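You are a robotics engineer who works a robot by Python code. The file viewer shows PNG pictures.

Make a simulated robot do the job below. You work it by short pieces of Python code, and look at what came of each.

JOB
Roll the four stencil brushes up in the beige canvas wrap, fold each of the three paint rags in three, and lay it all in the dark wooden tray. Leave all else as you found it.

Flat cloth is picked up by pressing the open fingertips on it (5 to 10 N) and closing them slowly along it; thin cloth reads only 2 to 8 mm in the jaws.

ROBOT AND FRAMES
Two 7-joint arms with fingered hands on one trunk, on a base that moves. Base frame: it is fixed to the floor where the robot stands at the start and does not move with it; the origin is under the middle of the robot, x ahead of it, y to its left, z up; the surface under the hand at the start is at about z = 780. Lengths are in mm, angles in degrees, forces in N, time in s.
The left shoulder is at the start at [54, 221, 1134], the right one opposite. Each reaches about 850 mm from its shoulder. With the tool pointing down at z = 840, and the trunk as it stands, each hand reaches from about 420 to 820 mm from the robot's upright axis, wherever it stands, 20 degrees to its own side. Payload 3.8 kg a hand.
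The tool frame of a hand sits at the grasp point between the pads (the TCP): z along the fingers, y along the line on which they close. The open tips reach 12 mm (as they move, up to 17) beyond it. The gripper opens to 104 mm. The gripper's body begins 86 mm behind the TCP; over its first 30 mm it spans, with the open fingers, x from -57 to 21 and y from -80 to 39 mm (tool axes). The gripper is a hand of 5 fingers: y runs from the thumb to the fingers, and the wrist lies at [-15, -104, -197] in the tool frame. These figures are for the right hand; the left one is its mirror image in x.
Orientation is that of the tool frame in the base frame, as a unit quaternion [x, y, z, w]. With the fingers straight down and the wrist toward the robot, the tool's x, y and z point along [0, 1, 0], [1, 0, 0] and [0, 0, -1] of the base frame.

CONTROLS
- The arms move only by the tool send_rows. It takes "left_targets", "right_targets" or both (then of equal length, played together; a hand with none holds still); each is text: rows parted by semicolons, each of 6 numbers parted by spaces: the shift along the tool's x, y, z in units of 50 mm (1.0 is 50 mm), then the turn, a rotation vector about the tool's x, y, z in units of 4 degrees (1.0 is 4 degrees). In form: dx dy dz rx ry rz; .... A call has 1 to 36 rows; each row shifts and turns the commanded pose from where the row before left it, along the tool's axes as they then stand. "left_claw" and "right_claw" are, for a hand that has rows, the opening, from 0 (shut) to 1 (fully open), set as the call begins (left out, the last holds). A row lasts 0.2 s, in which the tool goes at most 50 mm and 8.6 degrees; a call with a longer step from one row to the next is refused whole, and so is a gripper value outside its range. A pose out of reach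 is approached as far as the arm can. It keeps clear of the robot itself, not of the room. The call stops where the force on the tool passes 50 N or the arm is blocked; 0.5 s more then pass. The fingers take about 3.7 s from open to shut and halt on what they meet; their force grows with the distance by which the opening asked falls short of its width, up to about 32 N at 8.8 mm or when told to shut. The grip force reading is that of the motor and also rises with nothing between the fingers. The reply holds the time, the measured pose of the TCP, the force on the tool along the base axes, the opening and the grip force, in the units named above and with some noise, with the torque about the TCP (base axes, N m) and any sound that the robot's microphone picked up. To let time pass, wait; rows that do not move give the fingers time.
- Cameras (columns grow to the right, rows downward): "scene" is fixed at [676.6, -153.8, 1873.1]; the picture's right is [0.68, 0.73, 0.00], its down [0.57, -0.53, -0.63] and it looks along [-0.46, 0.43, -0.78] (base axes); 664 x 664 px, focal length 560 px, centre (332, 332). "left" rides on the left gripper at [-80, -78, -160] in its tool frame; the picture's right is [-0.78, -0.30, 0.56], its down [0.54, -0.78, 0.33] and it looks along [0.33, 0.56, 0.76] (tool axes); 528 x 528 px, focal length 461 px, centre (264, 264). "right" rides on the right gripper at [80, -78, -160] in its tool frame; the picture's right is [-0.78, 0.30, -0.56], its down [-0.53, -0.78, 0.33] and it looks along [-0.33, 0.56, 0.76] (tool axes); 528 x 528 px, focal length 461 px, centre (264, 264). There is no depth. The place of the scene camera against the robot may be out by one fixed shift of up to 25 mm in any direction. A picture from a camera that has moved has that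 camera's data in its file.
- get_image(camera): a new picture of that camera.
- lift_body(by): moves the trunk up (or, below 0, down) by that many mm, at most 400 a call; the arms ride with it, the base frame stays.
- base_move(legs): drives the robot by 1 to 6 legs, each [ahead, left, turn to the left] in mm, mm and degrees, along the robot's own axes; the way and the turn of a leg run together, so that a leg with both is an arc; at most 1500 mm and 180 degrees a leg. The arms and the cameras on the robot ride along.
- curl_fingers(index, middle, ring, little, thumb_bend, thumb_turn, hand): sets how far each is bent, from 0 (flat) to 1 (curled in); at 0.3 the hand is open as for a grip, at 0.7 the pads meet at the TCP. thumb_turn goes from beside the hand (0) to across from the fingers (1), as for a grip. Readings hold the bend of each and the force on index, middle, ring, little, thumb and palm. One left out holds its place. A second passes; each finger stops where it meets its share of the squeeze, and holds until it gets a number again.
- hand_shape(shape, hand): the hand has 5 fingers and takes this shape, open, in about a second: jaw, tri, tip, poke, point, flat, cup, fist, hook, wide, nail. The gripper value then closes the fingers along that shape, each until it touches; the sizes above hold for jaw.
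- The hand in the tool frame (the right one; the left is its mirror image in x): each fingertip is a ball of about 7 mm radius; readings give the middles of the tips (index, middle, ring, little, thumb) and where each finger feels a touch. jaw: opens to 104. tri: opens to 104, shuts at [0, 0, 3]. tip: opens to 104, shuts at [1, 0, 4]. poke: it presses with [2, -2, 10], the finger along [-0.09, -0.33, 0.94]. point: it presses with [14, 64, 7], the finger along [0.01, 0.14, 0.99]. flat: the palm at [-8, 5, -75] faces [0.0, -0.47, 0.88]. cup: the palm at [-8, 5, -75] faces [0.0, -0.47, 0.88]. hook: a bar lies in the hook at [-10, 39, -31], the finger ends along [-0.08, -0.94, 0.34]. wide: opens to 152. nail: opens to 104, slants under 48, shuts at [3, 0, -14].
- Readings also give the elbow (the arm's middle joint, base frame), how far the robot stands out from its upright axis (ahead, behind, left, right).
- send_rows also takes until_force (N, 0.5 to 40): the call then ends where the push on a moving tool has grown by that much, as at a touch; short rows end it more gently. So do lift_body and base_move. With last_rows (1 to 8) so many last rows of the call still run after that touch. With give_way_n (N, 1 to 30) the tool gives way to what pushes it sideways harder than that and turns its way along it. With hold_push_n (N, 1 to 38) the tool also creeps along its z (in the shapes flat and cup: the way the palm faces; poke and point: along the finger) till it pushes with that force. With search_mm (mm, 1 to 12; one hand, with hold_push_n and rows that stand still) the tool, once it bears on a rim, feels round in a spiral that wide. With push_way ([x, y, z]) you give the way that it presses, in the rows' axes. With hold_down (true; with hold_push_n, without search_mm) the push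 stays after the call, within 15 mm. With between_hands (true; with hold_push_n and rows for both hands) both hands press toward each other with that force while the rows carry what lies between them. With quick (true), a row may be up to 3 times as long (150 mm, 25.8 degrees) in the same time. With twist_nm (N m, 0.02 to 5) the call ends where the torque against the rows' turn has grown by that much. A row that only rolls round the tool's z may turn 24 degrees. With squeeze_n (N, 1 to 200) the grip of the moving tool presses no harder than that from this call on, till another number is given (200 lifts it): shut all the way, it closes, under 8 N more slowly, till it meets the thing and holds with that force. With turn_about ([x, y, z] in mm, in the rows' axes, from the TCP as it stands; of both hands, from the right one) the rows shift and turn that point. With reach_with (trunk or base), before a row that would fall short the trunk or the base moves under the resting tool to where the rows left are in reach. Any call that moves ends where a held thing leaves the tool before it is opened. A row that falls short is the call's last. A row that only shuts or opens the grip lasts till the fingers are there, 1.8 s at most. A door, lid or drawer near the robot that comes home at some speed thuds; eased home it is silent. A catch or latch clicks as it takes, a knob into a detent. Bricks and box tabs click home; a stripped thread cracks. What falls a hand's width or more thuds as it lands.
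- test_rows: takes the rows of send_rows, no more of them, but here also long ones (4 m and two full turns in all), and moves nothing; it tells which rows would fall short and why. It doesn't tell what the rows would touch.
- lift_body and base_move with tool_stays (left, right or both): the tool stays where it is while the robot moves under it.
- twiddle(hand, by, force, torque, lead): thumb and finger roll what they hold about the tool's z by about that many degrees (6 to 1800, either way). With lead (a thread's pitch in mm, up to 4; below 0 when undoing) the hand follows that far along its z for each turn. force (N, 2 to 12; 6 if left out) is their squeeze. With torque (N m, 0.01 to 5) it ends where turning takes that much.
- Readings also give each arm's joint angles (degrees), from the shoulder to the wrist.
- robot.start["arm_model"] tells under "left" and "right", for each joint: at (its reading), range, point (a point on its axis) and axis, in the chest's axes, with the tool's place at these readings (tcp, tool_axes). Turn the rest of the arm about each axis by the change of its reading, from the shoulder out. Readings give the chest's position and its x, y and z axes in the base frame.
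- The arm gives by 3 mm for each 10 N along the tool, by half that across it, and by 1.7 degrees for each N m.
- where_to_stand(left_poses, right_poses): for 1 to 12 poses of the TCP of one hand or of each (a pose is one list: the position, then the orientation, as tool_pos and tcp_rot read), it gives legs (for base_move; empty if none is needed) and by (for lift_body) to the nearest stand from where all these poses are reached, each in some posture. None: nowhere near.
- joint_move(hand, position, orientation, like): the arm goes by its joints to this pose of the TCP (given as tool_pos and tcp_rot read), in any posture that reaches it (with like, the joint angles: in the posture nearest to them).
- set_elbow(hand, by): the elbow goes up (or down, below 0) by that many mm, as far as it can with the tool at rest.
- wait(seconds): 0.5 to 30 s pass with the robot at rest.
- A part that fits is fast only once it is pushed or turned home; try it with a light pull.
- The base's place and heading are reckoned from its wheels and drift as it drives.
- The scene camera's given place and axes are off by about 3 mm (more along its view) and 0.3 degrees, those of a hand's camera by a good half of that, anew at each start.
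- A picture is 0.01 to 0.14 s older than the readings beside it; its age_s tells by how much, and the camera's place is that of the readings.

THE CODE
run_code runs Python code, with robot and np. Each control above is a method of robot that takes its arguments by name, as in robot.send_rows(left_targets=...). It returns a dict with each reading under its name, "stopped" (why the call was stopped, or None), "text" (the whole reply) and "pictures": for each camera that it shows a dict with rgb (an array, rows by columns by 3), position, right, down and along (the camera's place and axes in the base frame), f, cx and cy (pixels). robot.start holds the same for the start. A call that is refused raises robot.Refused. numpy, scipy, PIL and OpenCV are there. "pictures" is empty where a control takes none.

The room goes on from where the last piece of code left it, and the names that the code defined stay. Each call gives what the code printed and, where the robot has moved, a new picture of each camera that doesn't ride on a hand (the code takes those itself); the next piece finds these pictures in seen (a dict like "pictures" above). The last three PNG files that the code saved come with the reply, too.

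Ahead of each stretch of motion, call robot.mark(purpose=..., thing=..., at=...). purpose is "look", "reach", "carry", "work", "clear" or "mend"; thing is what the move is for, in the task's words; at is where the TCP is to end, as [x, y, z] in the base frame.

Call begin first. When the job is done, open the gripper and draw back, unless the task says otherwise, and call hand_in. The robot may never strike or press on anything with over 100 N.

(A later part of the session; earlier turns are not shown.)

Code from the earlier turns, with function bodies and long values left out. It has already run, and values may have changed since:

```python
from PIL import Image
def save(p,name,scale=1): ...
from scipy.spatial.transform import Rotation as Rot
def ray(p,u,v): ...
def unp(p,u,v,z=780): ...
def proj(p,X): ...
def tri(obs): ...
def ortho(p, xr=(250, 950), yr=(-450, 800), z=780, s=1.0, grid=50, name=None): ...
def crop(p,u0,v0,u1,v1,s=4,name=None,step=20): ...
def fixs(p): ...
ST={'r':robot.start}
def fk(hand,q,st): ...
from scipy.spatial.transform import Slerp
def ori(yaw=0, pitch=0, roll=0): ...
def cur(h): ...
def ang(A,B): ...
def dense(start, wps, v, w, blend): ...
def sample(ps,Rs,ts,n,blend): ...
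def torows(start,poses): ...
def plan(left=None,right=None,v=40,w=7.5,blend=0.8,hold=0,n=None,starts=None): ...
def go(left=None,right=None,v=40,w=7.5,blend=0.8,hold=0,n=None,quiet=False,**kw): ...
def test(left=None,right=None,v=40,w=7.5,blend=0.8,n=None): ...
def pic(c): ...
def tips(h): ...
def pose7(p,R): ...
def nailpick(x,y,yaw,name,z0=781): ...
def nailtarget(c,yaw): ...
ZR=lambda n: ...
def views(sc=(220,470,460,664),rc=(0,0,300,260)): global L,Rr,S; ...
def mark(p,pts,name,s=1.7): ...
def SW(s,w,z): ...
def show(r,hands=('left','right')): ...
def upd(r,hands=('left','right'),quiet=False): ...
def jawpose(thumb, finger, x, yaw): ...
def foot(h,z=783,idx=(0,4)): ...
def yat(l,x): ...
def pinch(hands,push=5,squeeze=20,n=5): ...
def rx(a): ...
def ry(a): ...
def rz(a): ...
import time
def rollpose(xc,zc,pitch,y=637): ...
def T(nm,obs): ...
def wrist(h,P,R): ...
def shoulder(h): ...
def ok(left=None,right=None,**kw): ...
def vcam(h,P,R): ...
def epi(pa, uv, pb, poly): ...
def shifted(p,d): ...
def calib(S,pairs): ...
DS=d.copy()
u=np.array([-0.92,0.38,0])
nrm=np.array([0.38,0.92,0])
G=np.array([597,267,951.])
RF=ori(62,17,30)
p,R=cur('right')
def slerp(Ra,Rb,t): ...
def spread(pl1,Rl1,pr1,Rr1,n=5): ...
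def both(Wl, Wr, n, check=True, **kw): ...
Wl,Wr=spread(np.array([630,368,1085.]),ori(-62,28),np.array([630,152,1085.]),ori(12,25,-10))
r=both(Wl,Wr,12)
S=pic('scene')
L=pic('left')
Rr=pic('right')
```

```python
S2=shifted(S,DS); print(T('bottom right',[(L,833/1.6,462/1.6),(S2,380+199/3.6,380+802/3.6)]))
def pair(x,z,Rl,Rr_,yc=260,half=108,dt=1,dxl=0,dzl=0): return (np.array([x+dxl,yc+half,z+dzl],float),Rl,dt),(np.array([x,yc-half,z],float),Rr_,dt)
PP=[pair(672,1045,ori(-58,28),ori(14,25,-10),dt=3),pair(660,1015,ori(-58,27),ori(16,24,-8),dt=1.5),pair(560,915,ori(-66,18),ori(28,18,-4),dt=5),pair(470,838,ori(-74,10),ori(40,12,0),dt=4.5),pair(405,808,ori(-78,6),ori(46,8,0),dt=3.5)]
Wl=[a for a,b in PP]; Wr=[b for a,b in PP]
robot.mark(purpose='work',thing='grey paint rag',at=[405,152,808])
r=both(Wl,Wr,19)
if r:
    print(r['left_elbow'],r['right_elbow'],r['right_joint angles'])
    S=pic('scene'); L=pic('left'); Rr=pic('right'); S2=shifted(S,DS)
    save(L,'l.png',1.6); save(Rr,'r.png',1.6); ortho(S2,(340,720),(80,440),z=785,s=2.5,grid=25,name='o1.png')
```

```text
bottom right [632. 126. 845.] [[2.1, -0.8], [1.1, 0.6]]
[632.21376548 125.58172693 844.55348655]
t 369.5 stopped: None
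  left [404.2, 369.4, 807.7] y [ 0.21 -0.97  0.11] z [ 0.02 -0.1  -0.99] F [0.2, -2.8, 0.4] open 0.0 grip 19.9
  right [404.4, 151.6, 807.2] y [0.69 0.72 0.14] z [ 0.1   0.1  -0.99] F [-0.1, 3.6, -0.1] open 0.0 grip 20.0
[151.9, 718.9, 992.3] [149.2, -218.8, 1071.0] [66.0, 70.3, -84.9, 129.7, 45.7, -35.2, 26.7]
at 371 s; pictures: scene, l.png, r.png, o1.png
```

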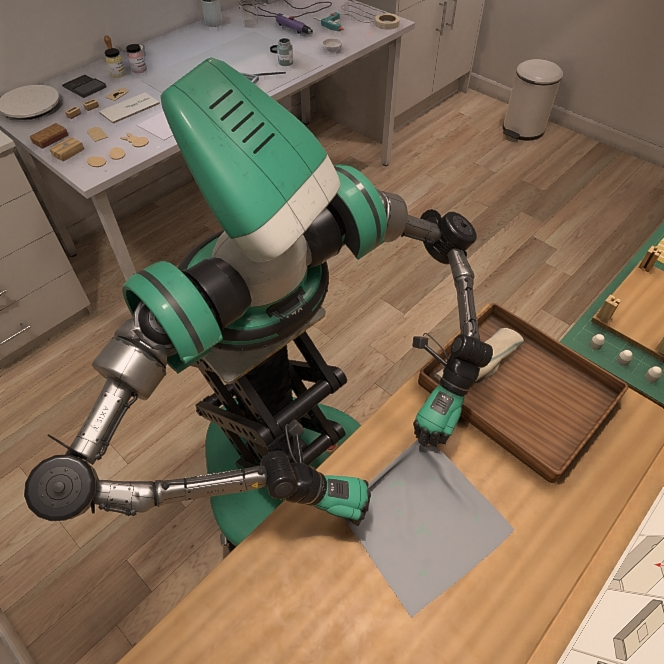

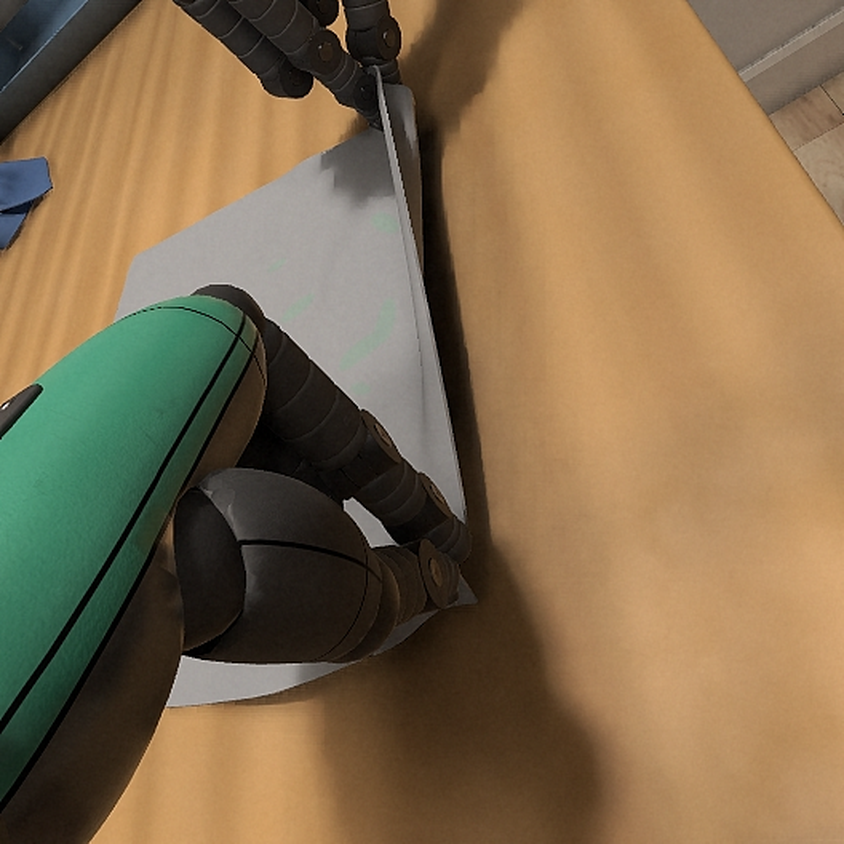

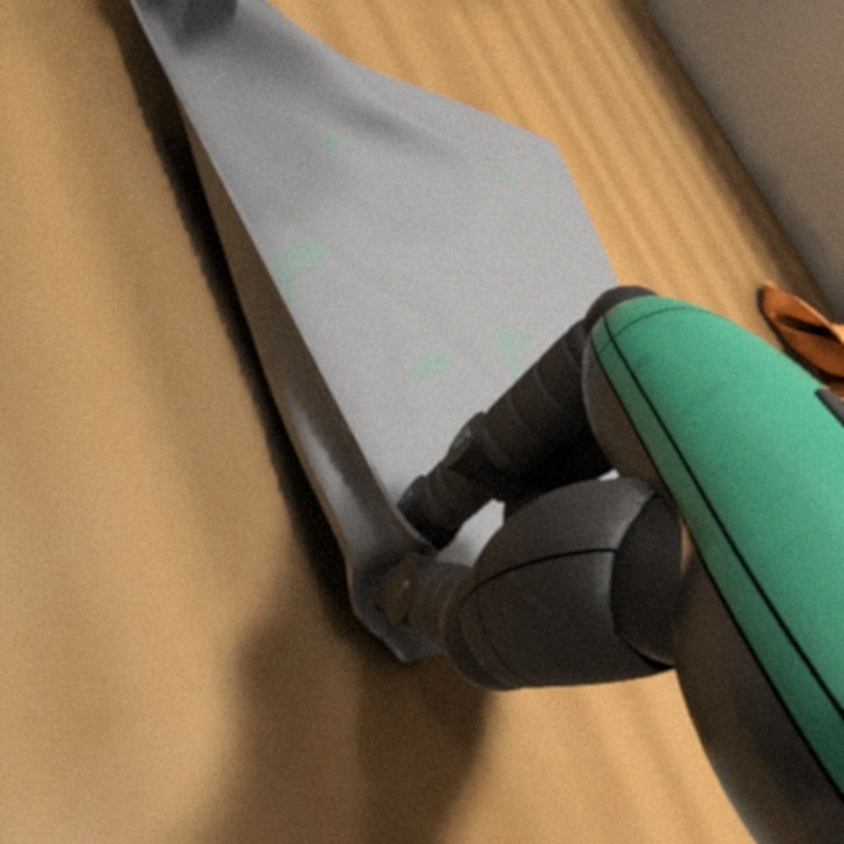

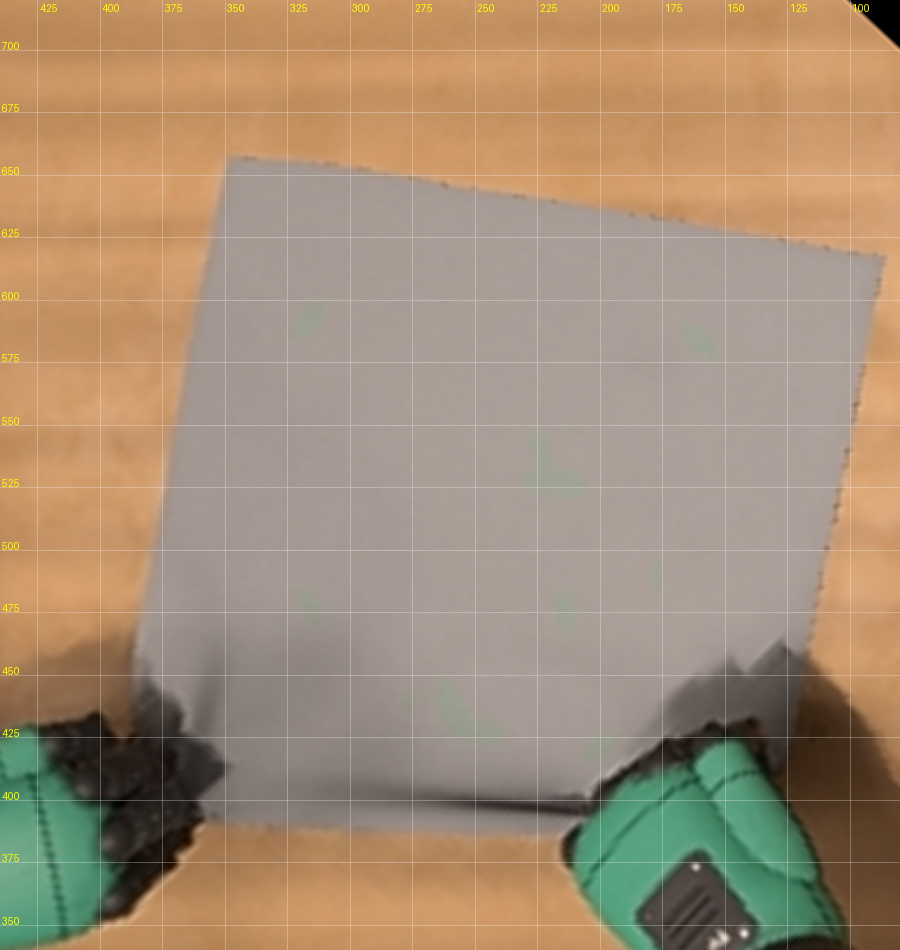

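```python
FL=np.array([657,349.]); FR=np.array([617,86.]); er=(FR-FL)/np.linalg.norm(FR-FL); en=np.array([-0.982,0.189])
tl=FL+93*en+37*er+6*en; tr_=FR+93*en-17*er+24*en; print(tl,tr_,np.linalg.norm(tl-tr_))
(pl,Rl),(pr,Rr_)=cur('left'),cur('right')
Rl1=ori(-86,3,-25); Rr1=ori(14,-22,0)
Wl,Wr=[],[]
for t,h in [(0.15,0.55),(0.35,0.92),(0.55,1.0),(0.75,0.75),(0.92,0.32),(1,0)]:
    a=pl[:2]*(1-t)+tl*t; b=pr[:2]*(1-t)+tr_*t
    zl=(pl[2]*(1-t)+802*t)+48*h; zr=(pr[2]*(1-t)+802*t)+34*h
    A=np.r_[a,zl]; Bq=np.r_[b,zr]; dd=Bq-A; n_=np.linalg.norm(dd); ex=n_-213
    A=A+dd/n_*ex/2; Bq=Bq-dd/n_*ex/2
    Wl.append((A,slerp(Rl,Rl1,t))); Wr.append((Bq,slerp(Rr_,Rr1,t)))
print(Wl[-1][0],Wr[-1][0])
robot.mark(purpose='work',thing='grey paint rag',at=Wl[-1][0].round().tolist())
r=both(Wl,Wr,13)
if r:
    S=pic('scene'); L=pic('left'); Rr=pic('right'); S2=shifted(S,DS)
    save(L,'l.png',1.6); save(Rr,'r.png',1.6); ortho(S2,(340,720),(60,440),z=787,s=2.5,grid=25,name='o1.png')
```

```text
[554.21860128 331.13165344] [504.66215617 124.9197268 ] 212.08300248335664
[554.32573655 331.57745962 802.        ] [504.5550209  124.47392062 802.        ]
t 374.1 stopped: None
  left [552.9, 332.9, 802.1] y [ 0.07 -1.    0.05] z [-0.42 -0.07 -0.9 ] F [0.1, 0.2, 0.4] open 0.0 grip 9.1
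  right [504.7, 123.5, 802.0] y [ 0.9   0.23 -0.37] z [-0.36 -0.09 -0.93] F [-0.2, 0.3, 0.1] open 0.0 grip 20.2
at 374 s; pictures: scene, l.png, r.png, o1.png
```

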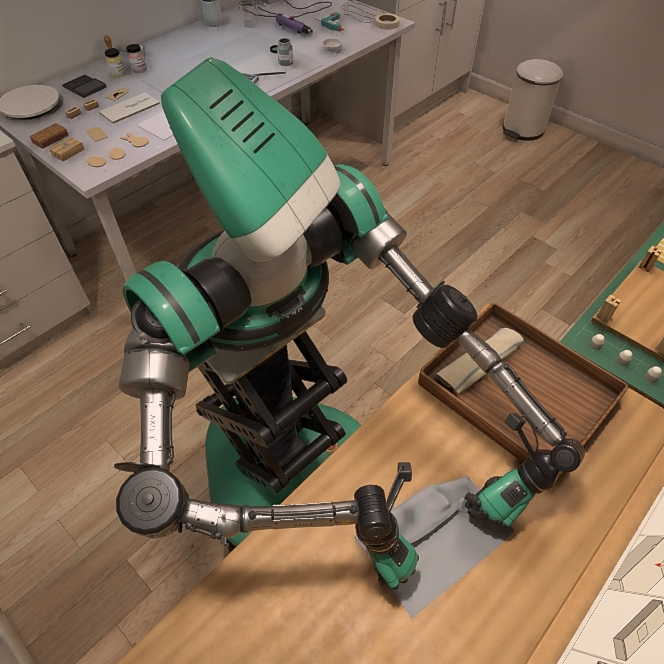

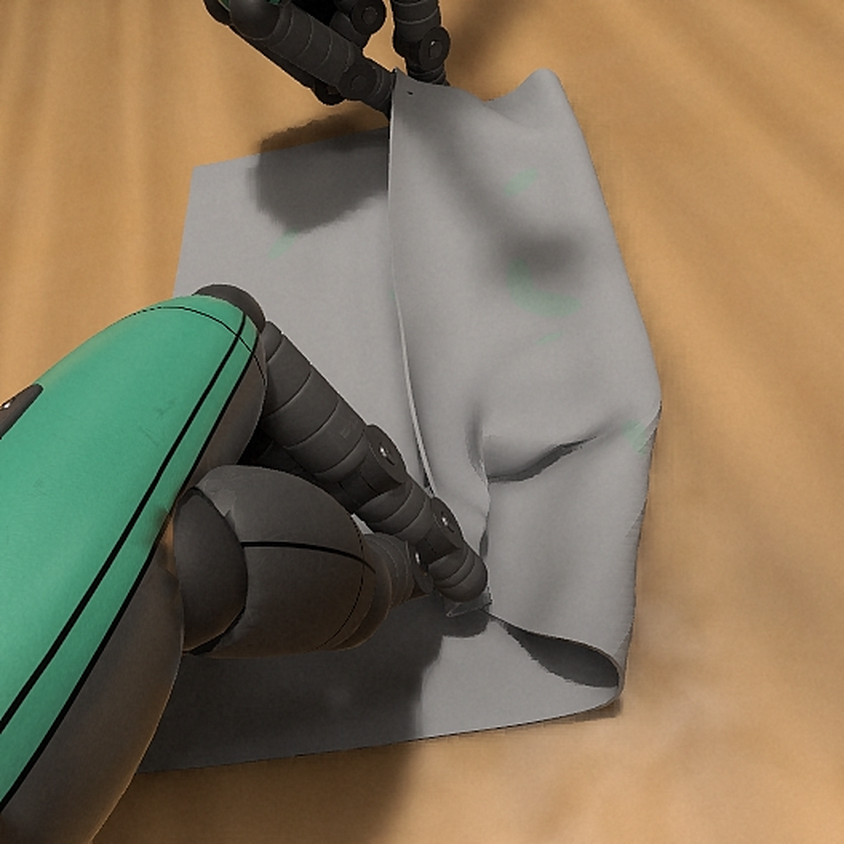

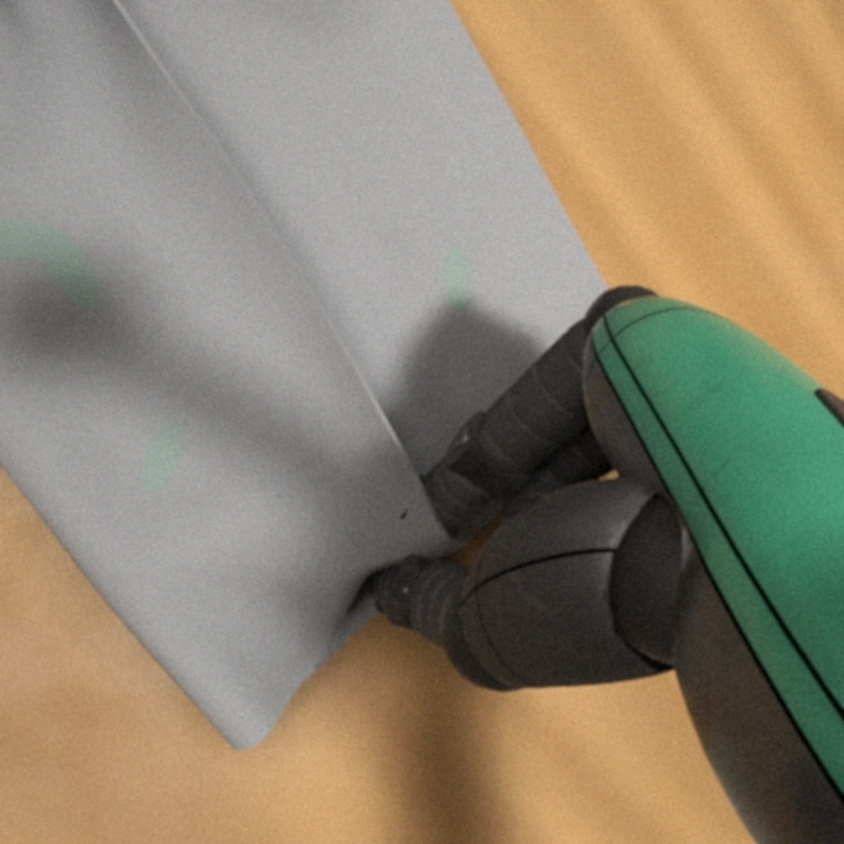

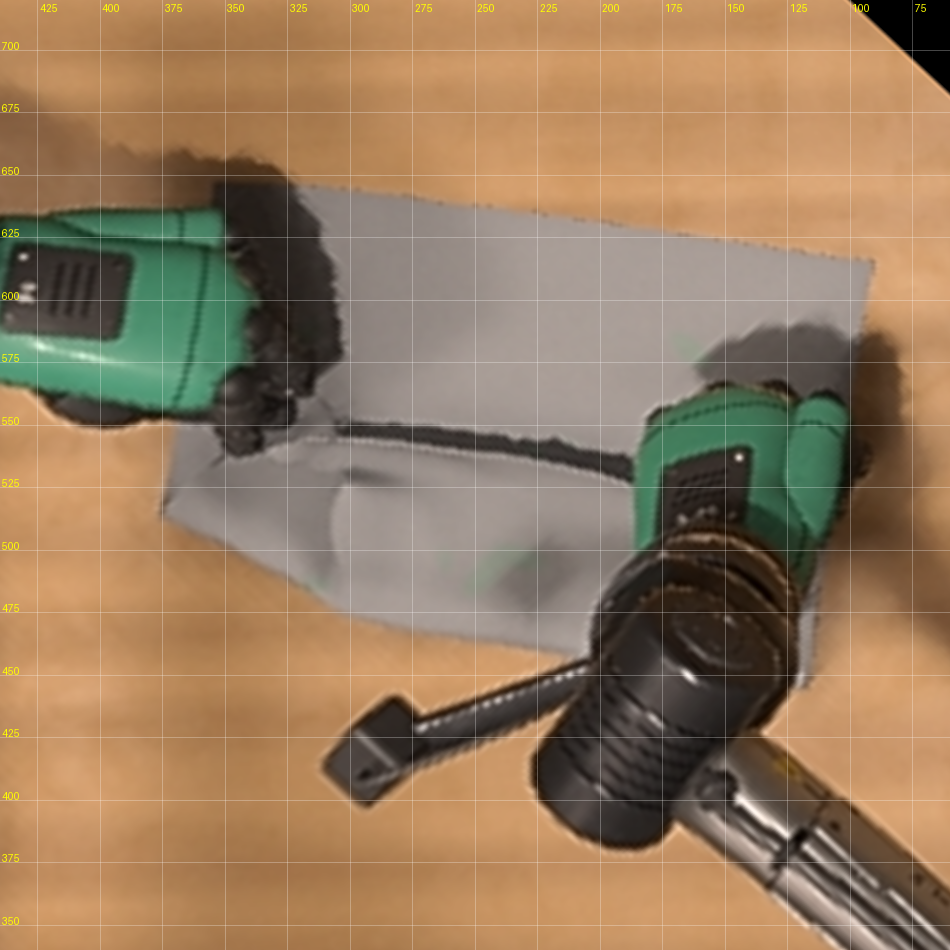

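```python
crop(L,220,240,420,470,4.5,'c1.png',0)
crop(S,410,460,530,560,8,'c2.png',0)
print(r['left_fingertips'],tips('left')[[0,4]],tips('right')[[0,4]])
ortho(L,(450,680),(200,420),z=790,s=4,grid=20,name='o1.png')
```

```text
[[-3.7, -8.2, -0.2], [9.3, -1.0, -59.1], [25.8, -4.3, -66.7], [36.3, -6.3, -71.0], [7.6, 4.2, 0.1]] [[549.1 340.9 803.5]
 [560.  329.  799. ]] [[505.7 125.5 797.2]
 [499.8 119.9 800.8]]
at 374 s; pictures: c1.png, c2.png, o1.png
```

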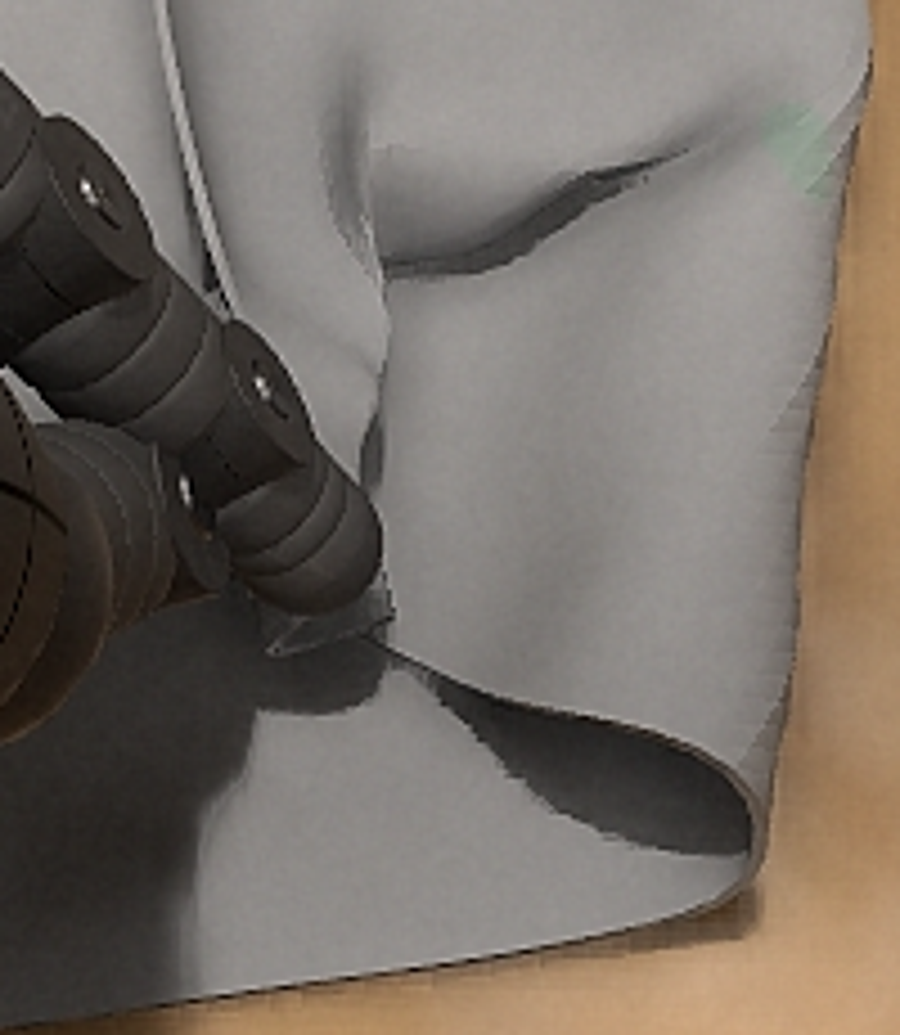

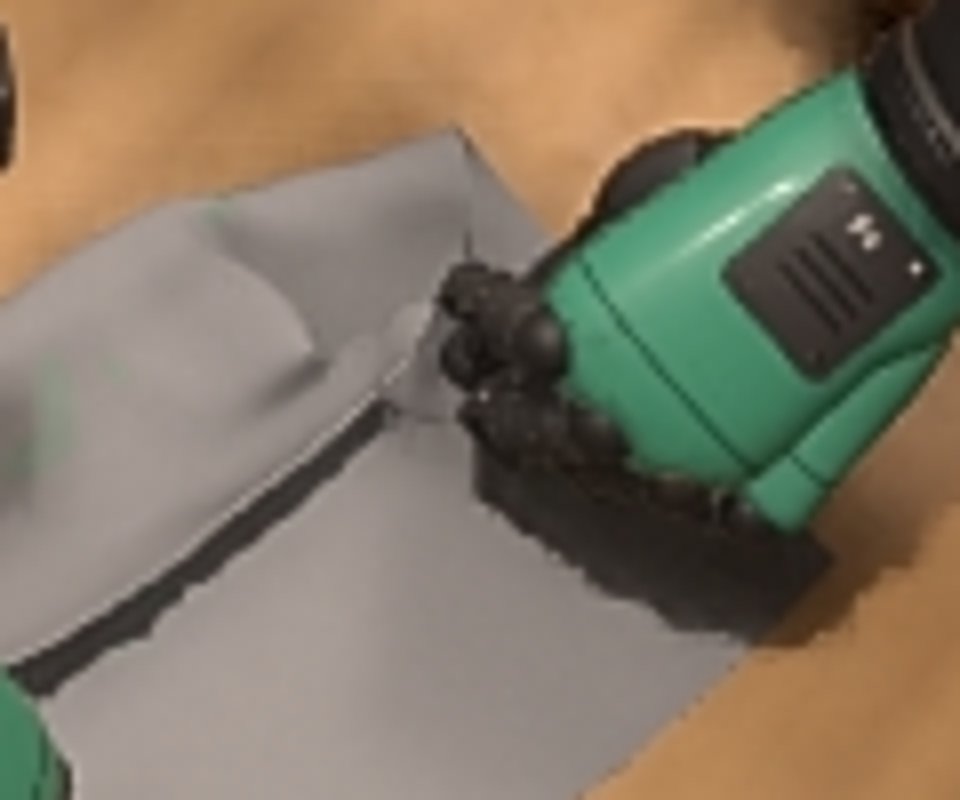

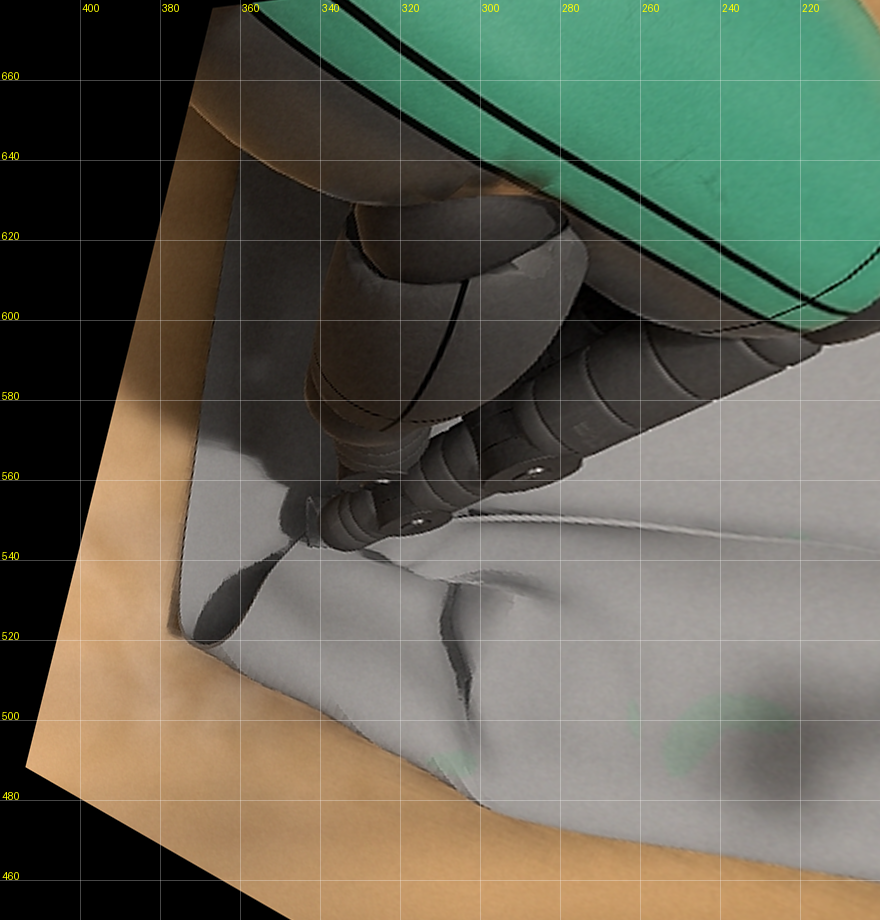

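```python
p,R=cur('left')
robot.mark(purpose='clear',thing='grey paint rag',at=(p+[0,20,45]).round().tolist())
r=go(left=[(p+[2,8,10],R)],n=7,left_claw=0.28)
print(r['left_fingertips'])
p,R=cur('left')
r=go(left=[(p+[8,14,32],ori(-86,3,-12))],v=12)
S=pic('scene'); L=pic('left'); S2=shifted(S,DS)
save(L,'l.png',1.6); crop(S,380,450,540,620,5.5,'c2.png',0); ortho(L,(450,680),(200,420),z=790,s=4,grid=20,name='o1.png')
```

```text
t 376.3 stopped: None
  left [556.2, 340.4, 812.1] y [ 0.07 -1.    0.05] z [-0.42 -0.07 -0.91] F [0.0, -0.2, 0.1] open 29.1 grip 0.0
[[0.7, 21.6, 4.1], [9.7, -3.4, -47.5], [24.9, -6.7, -56.1], [37.0, -7.6, -61.5], [-0.3, -23.5, 1.7]]
t 377.5 stopped: None
  left [564.6, 354.7, 843.8] y [ 0.07 -1.    0.05] z [-0.21 -0.07 -0.98] F [0.3, 0.1, 0.1] open 29.1 grip 0.1
at 377 s; pictures: scene, l.png, c2.png, o1.png
```

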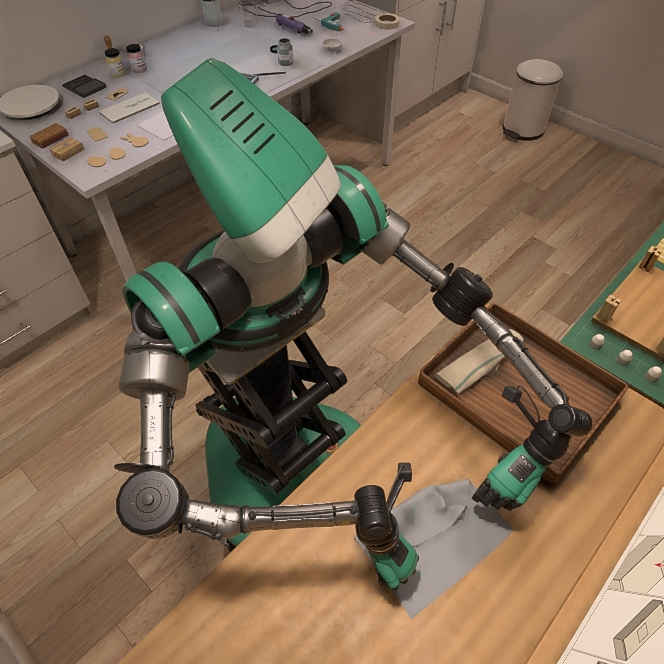

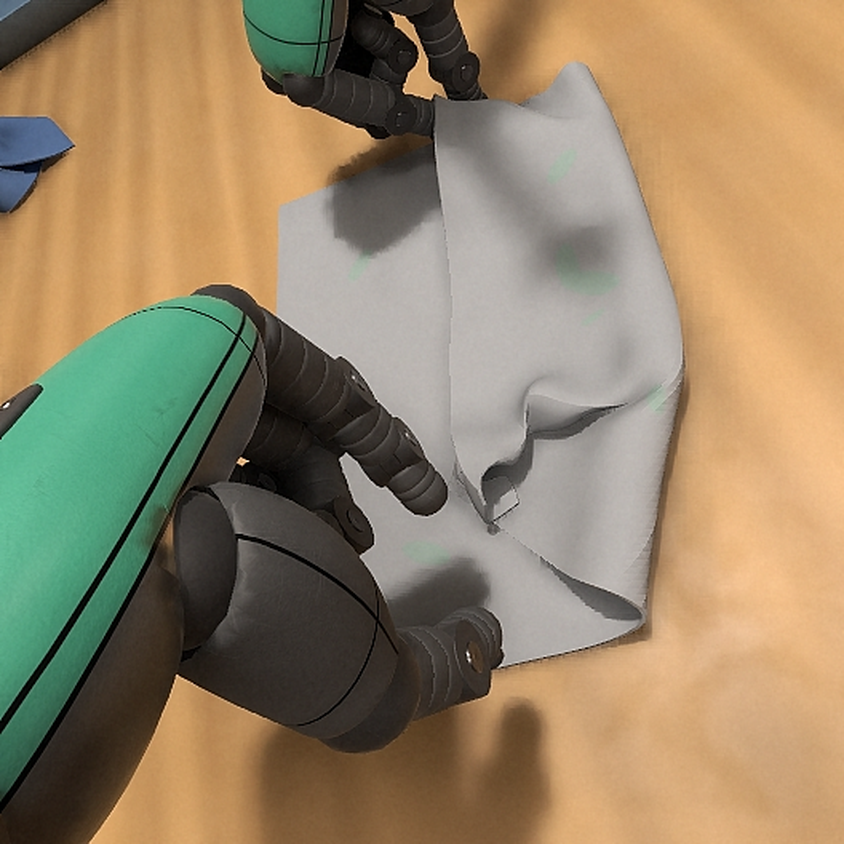

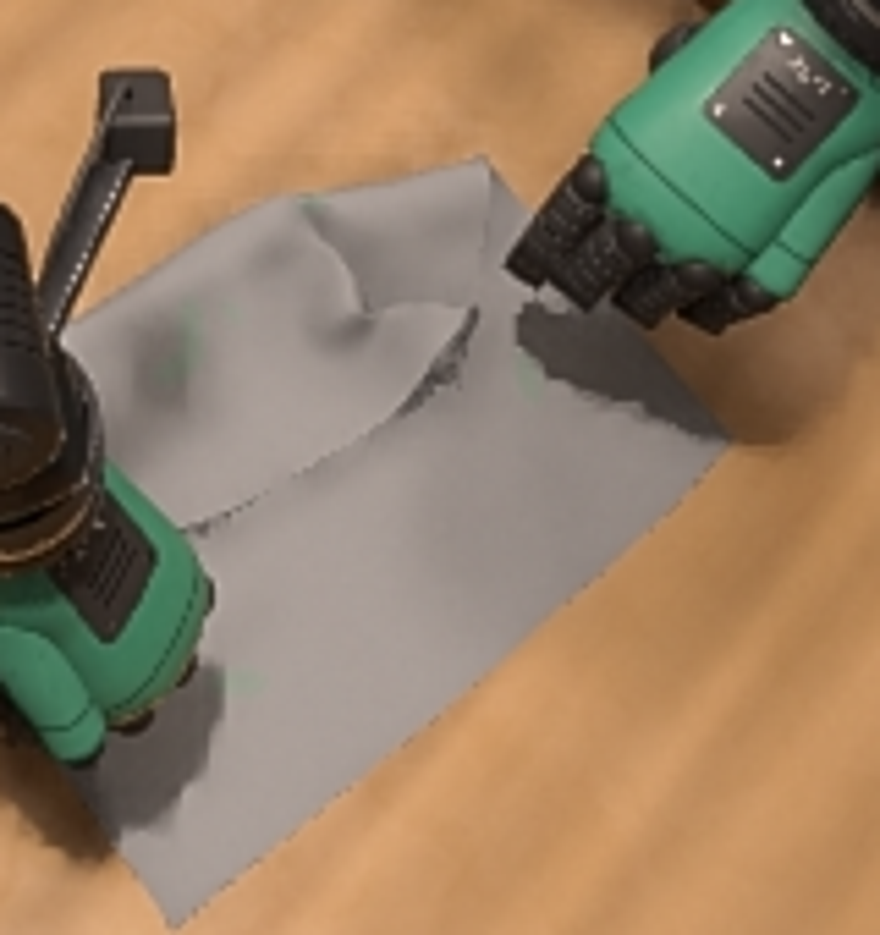

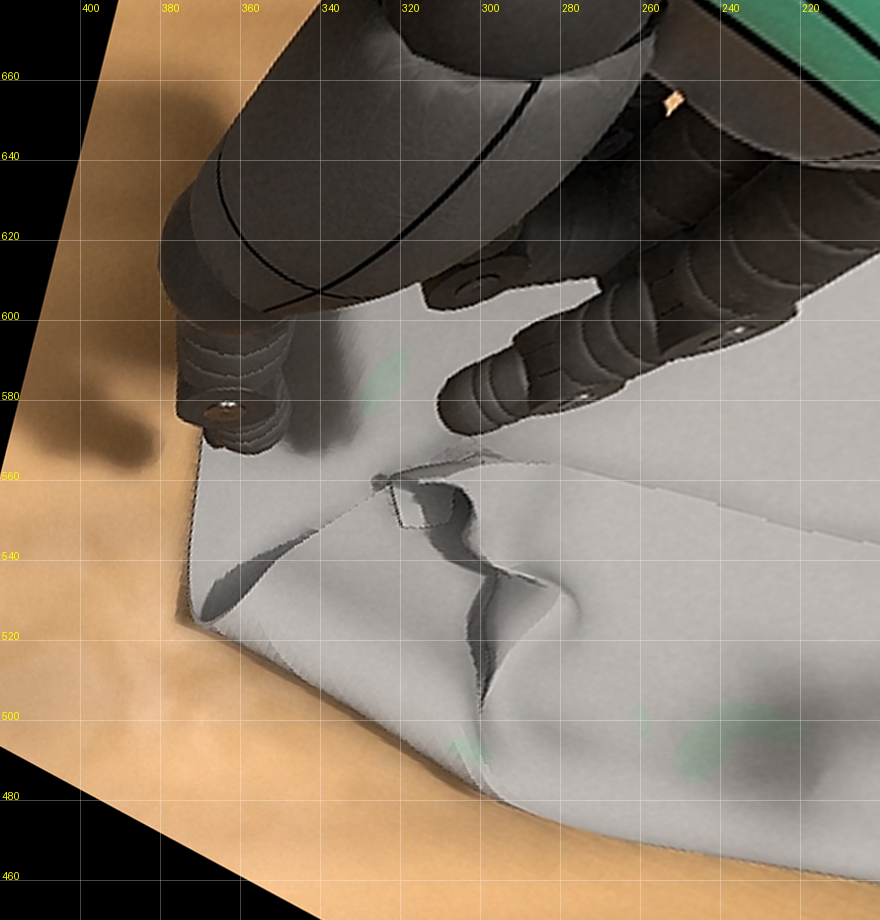

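```python
crop(L,260,220,420,400,5.5,'c1.png',10)
im=np.array(crop(L,275,270,345,345,13,None,0)).astype(float); lo,hi=np.percentile(im,[1,99.5]); Image.fromarray(np.clip((im-lo)/(hi-lo)*255,0,255).astype(np.uint8)).save('c2.png')
Rr=pic('right'); save(Rr,'r.png',1.5); Lt1=L; St1=S2
```

```text
at 377 s; pictures: c1.png, c2.png, r.png
```

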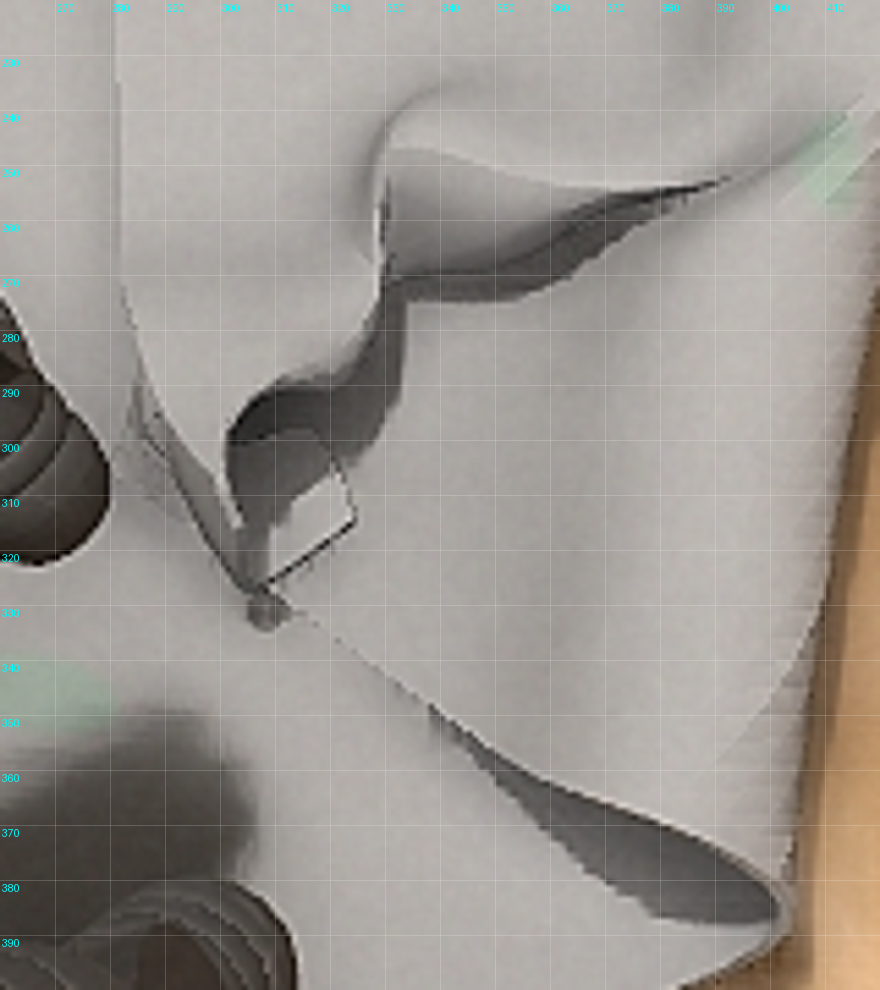

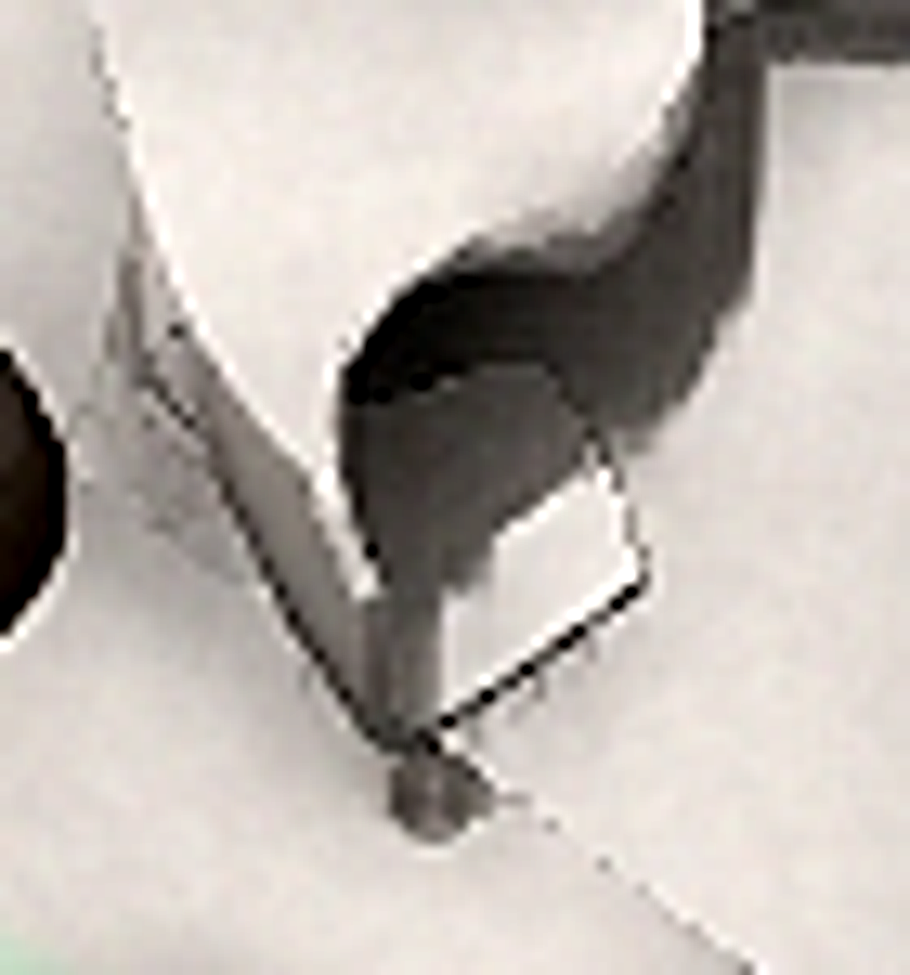

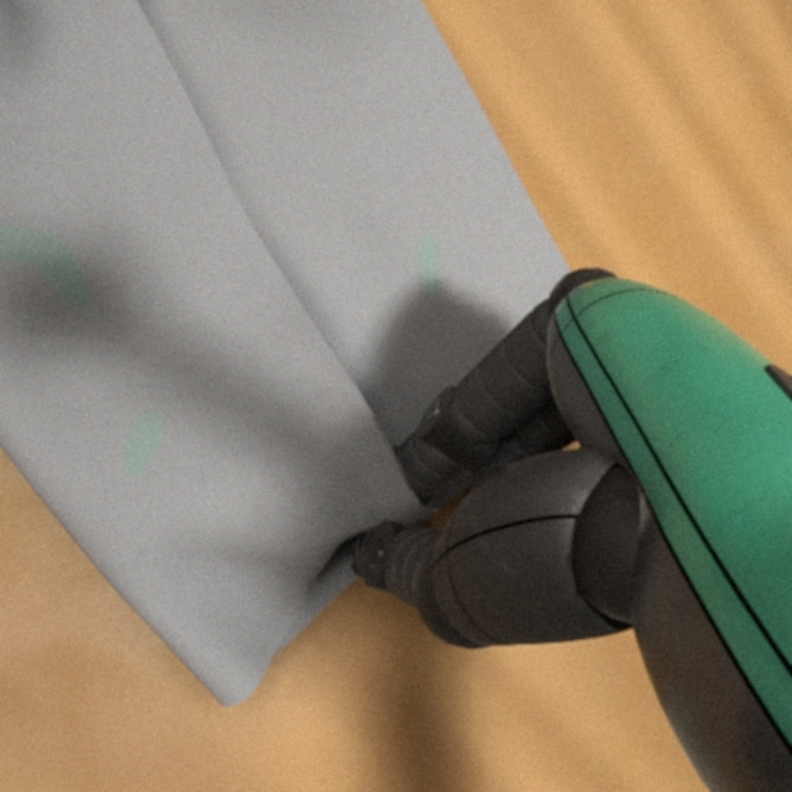

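```python
crop(S,440,480,490,530,18,'c2.png',5)
tl_=tips('left'); print(tl_[[0,4]],[proj(S2,x).round(1) for x in tl_[[0,4]]])
print('FL',T('FL?',[(S2,512.5,529.5),(L,*proj(L,unp(S2,512.5,529.5,785)))]))
T('crease end',[(L,403,386),(S2,468.3,478.6)])
T('ridge top',[(L,329,268),(S2,447,507)])
T('arch tip',[(L,303.5,315),(S2,465.5,505.7)])
T('tip2',[(L,306,327),(S2,466.5,506)])
T('crease right',[(L,361,39),(S2,356.5,539)])
print(unp(L,174.5,128.5,784).round(1),unp(S2,412,616.5,784).round(1))
```

```text
[[566.  332.9 840.8]
 [562.3 378.  840.9]] [array([479.8, 496.8]), array([492.5, 480.3])]
FL? [644. 353. 785.] [[-0.0, 0.1], [0.0, -0.0]]
FL [644.0643495  353.18295825 785.00384047]
crease end [522. 370. 793.] [[3.3, -2.3], [0.8, 0.5]]
ridge top [533. 293. 792.] [[6.2, -4.4], [1.9, 1.3]]
arch tip [556. 319. 798.] [[3.7, -2.9], [1.2, 0.6]]
tip2 [557. 323. 792.] [[4.3, -3.4], [1.4, 0.7]]
crease right [453. 116. 793.] [[1.8, -1.4], [0.5, 0.7]]
[621.9  90.9 784. ] [613.6  94.5 784. ]
at 377 s; pictures: c2.png
```

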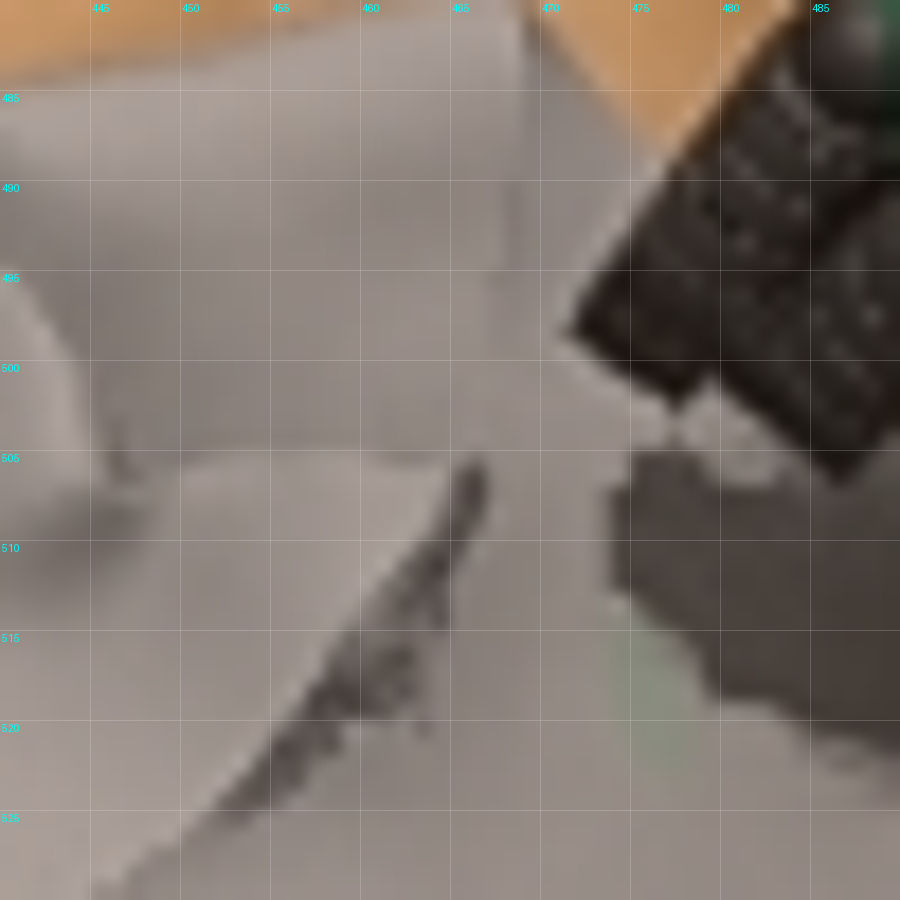

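```python
pr,Rr_=cur('right'); pl,Rl=cur('left')
Wr=[(pr+[0,10,70],ori(16,-5)),(np.array([545,190,1000.]),ori(20,25)),(np.array([580,225,1155.]),ori(22,45))]
Wl=[(pl+[-10,40,45],ori(-70,8,-12)),(np.array([545,420,930.]),ori(-45,12,-22)),(np.array([545,380,945.]),ori(-25,14,-35))]
robot.mark(purpose='mend',thing='grey paint rag',at=[580,225,1155])
r=both(Wl,Wr,15,squeeze_n=10,left_claw=0.3)
time.sleep(2)
S=pic('scene'); L=pic('left'); Rr=pic('right'); S2=shifted(S,DS)
print(r['right_fingertips'][0],r['right_fingertips'][4])
save(L,'l.png',1.7); crop(S,380,420,560,620,5,'c1.png',10); save(Rr,'r.png',1.2)
```

```text
t 381.7 stopped: None
  left [546.0, 379.6, 944.4] y [ 0.88 -0.42  0.24] z [-0.06 -0.6  -0.8 ] F [0.3, -0.1, 0.0] open 28.1 grip 0.2
  right [579.5, 226.8, 1154.7] y [0.66 0.27 0.71] z [ 0.66  0.26 -0.71] F [-0.4, 0.2, 0.5] open 0.0 grip 10.5
[1.6, 3.0, 3.9] [-4.7, -6.8, 4.6]
at 385 s; pictures: scene, l.png, c1.png, r.png
```

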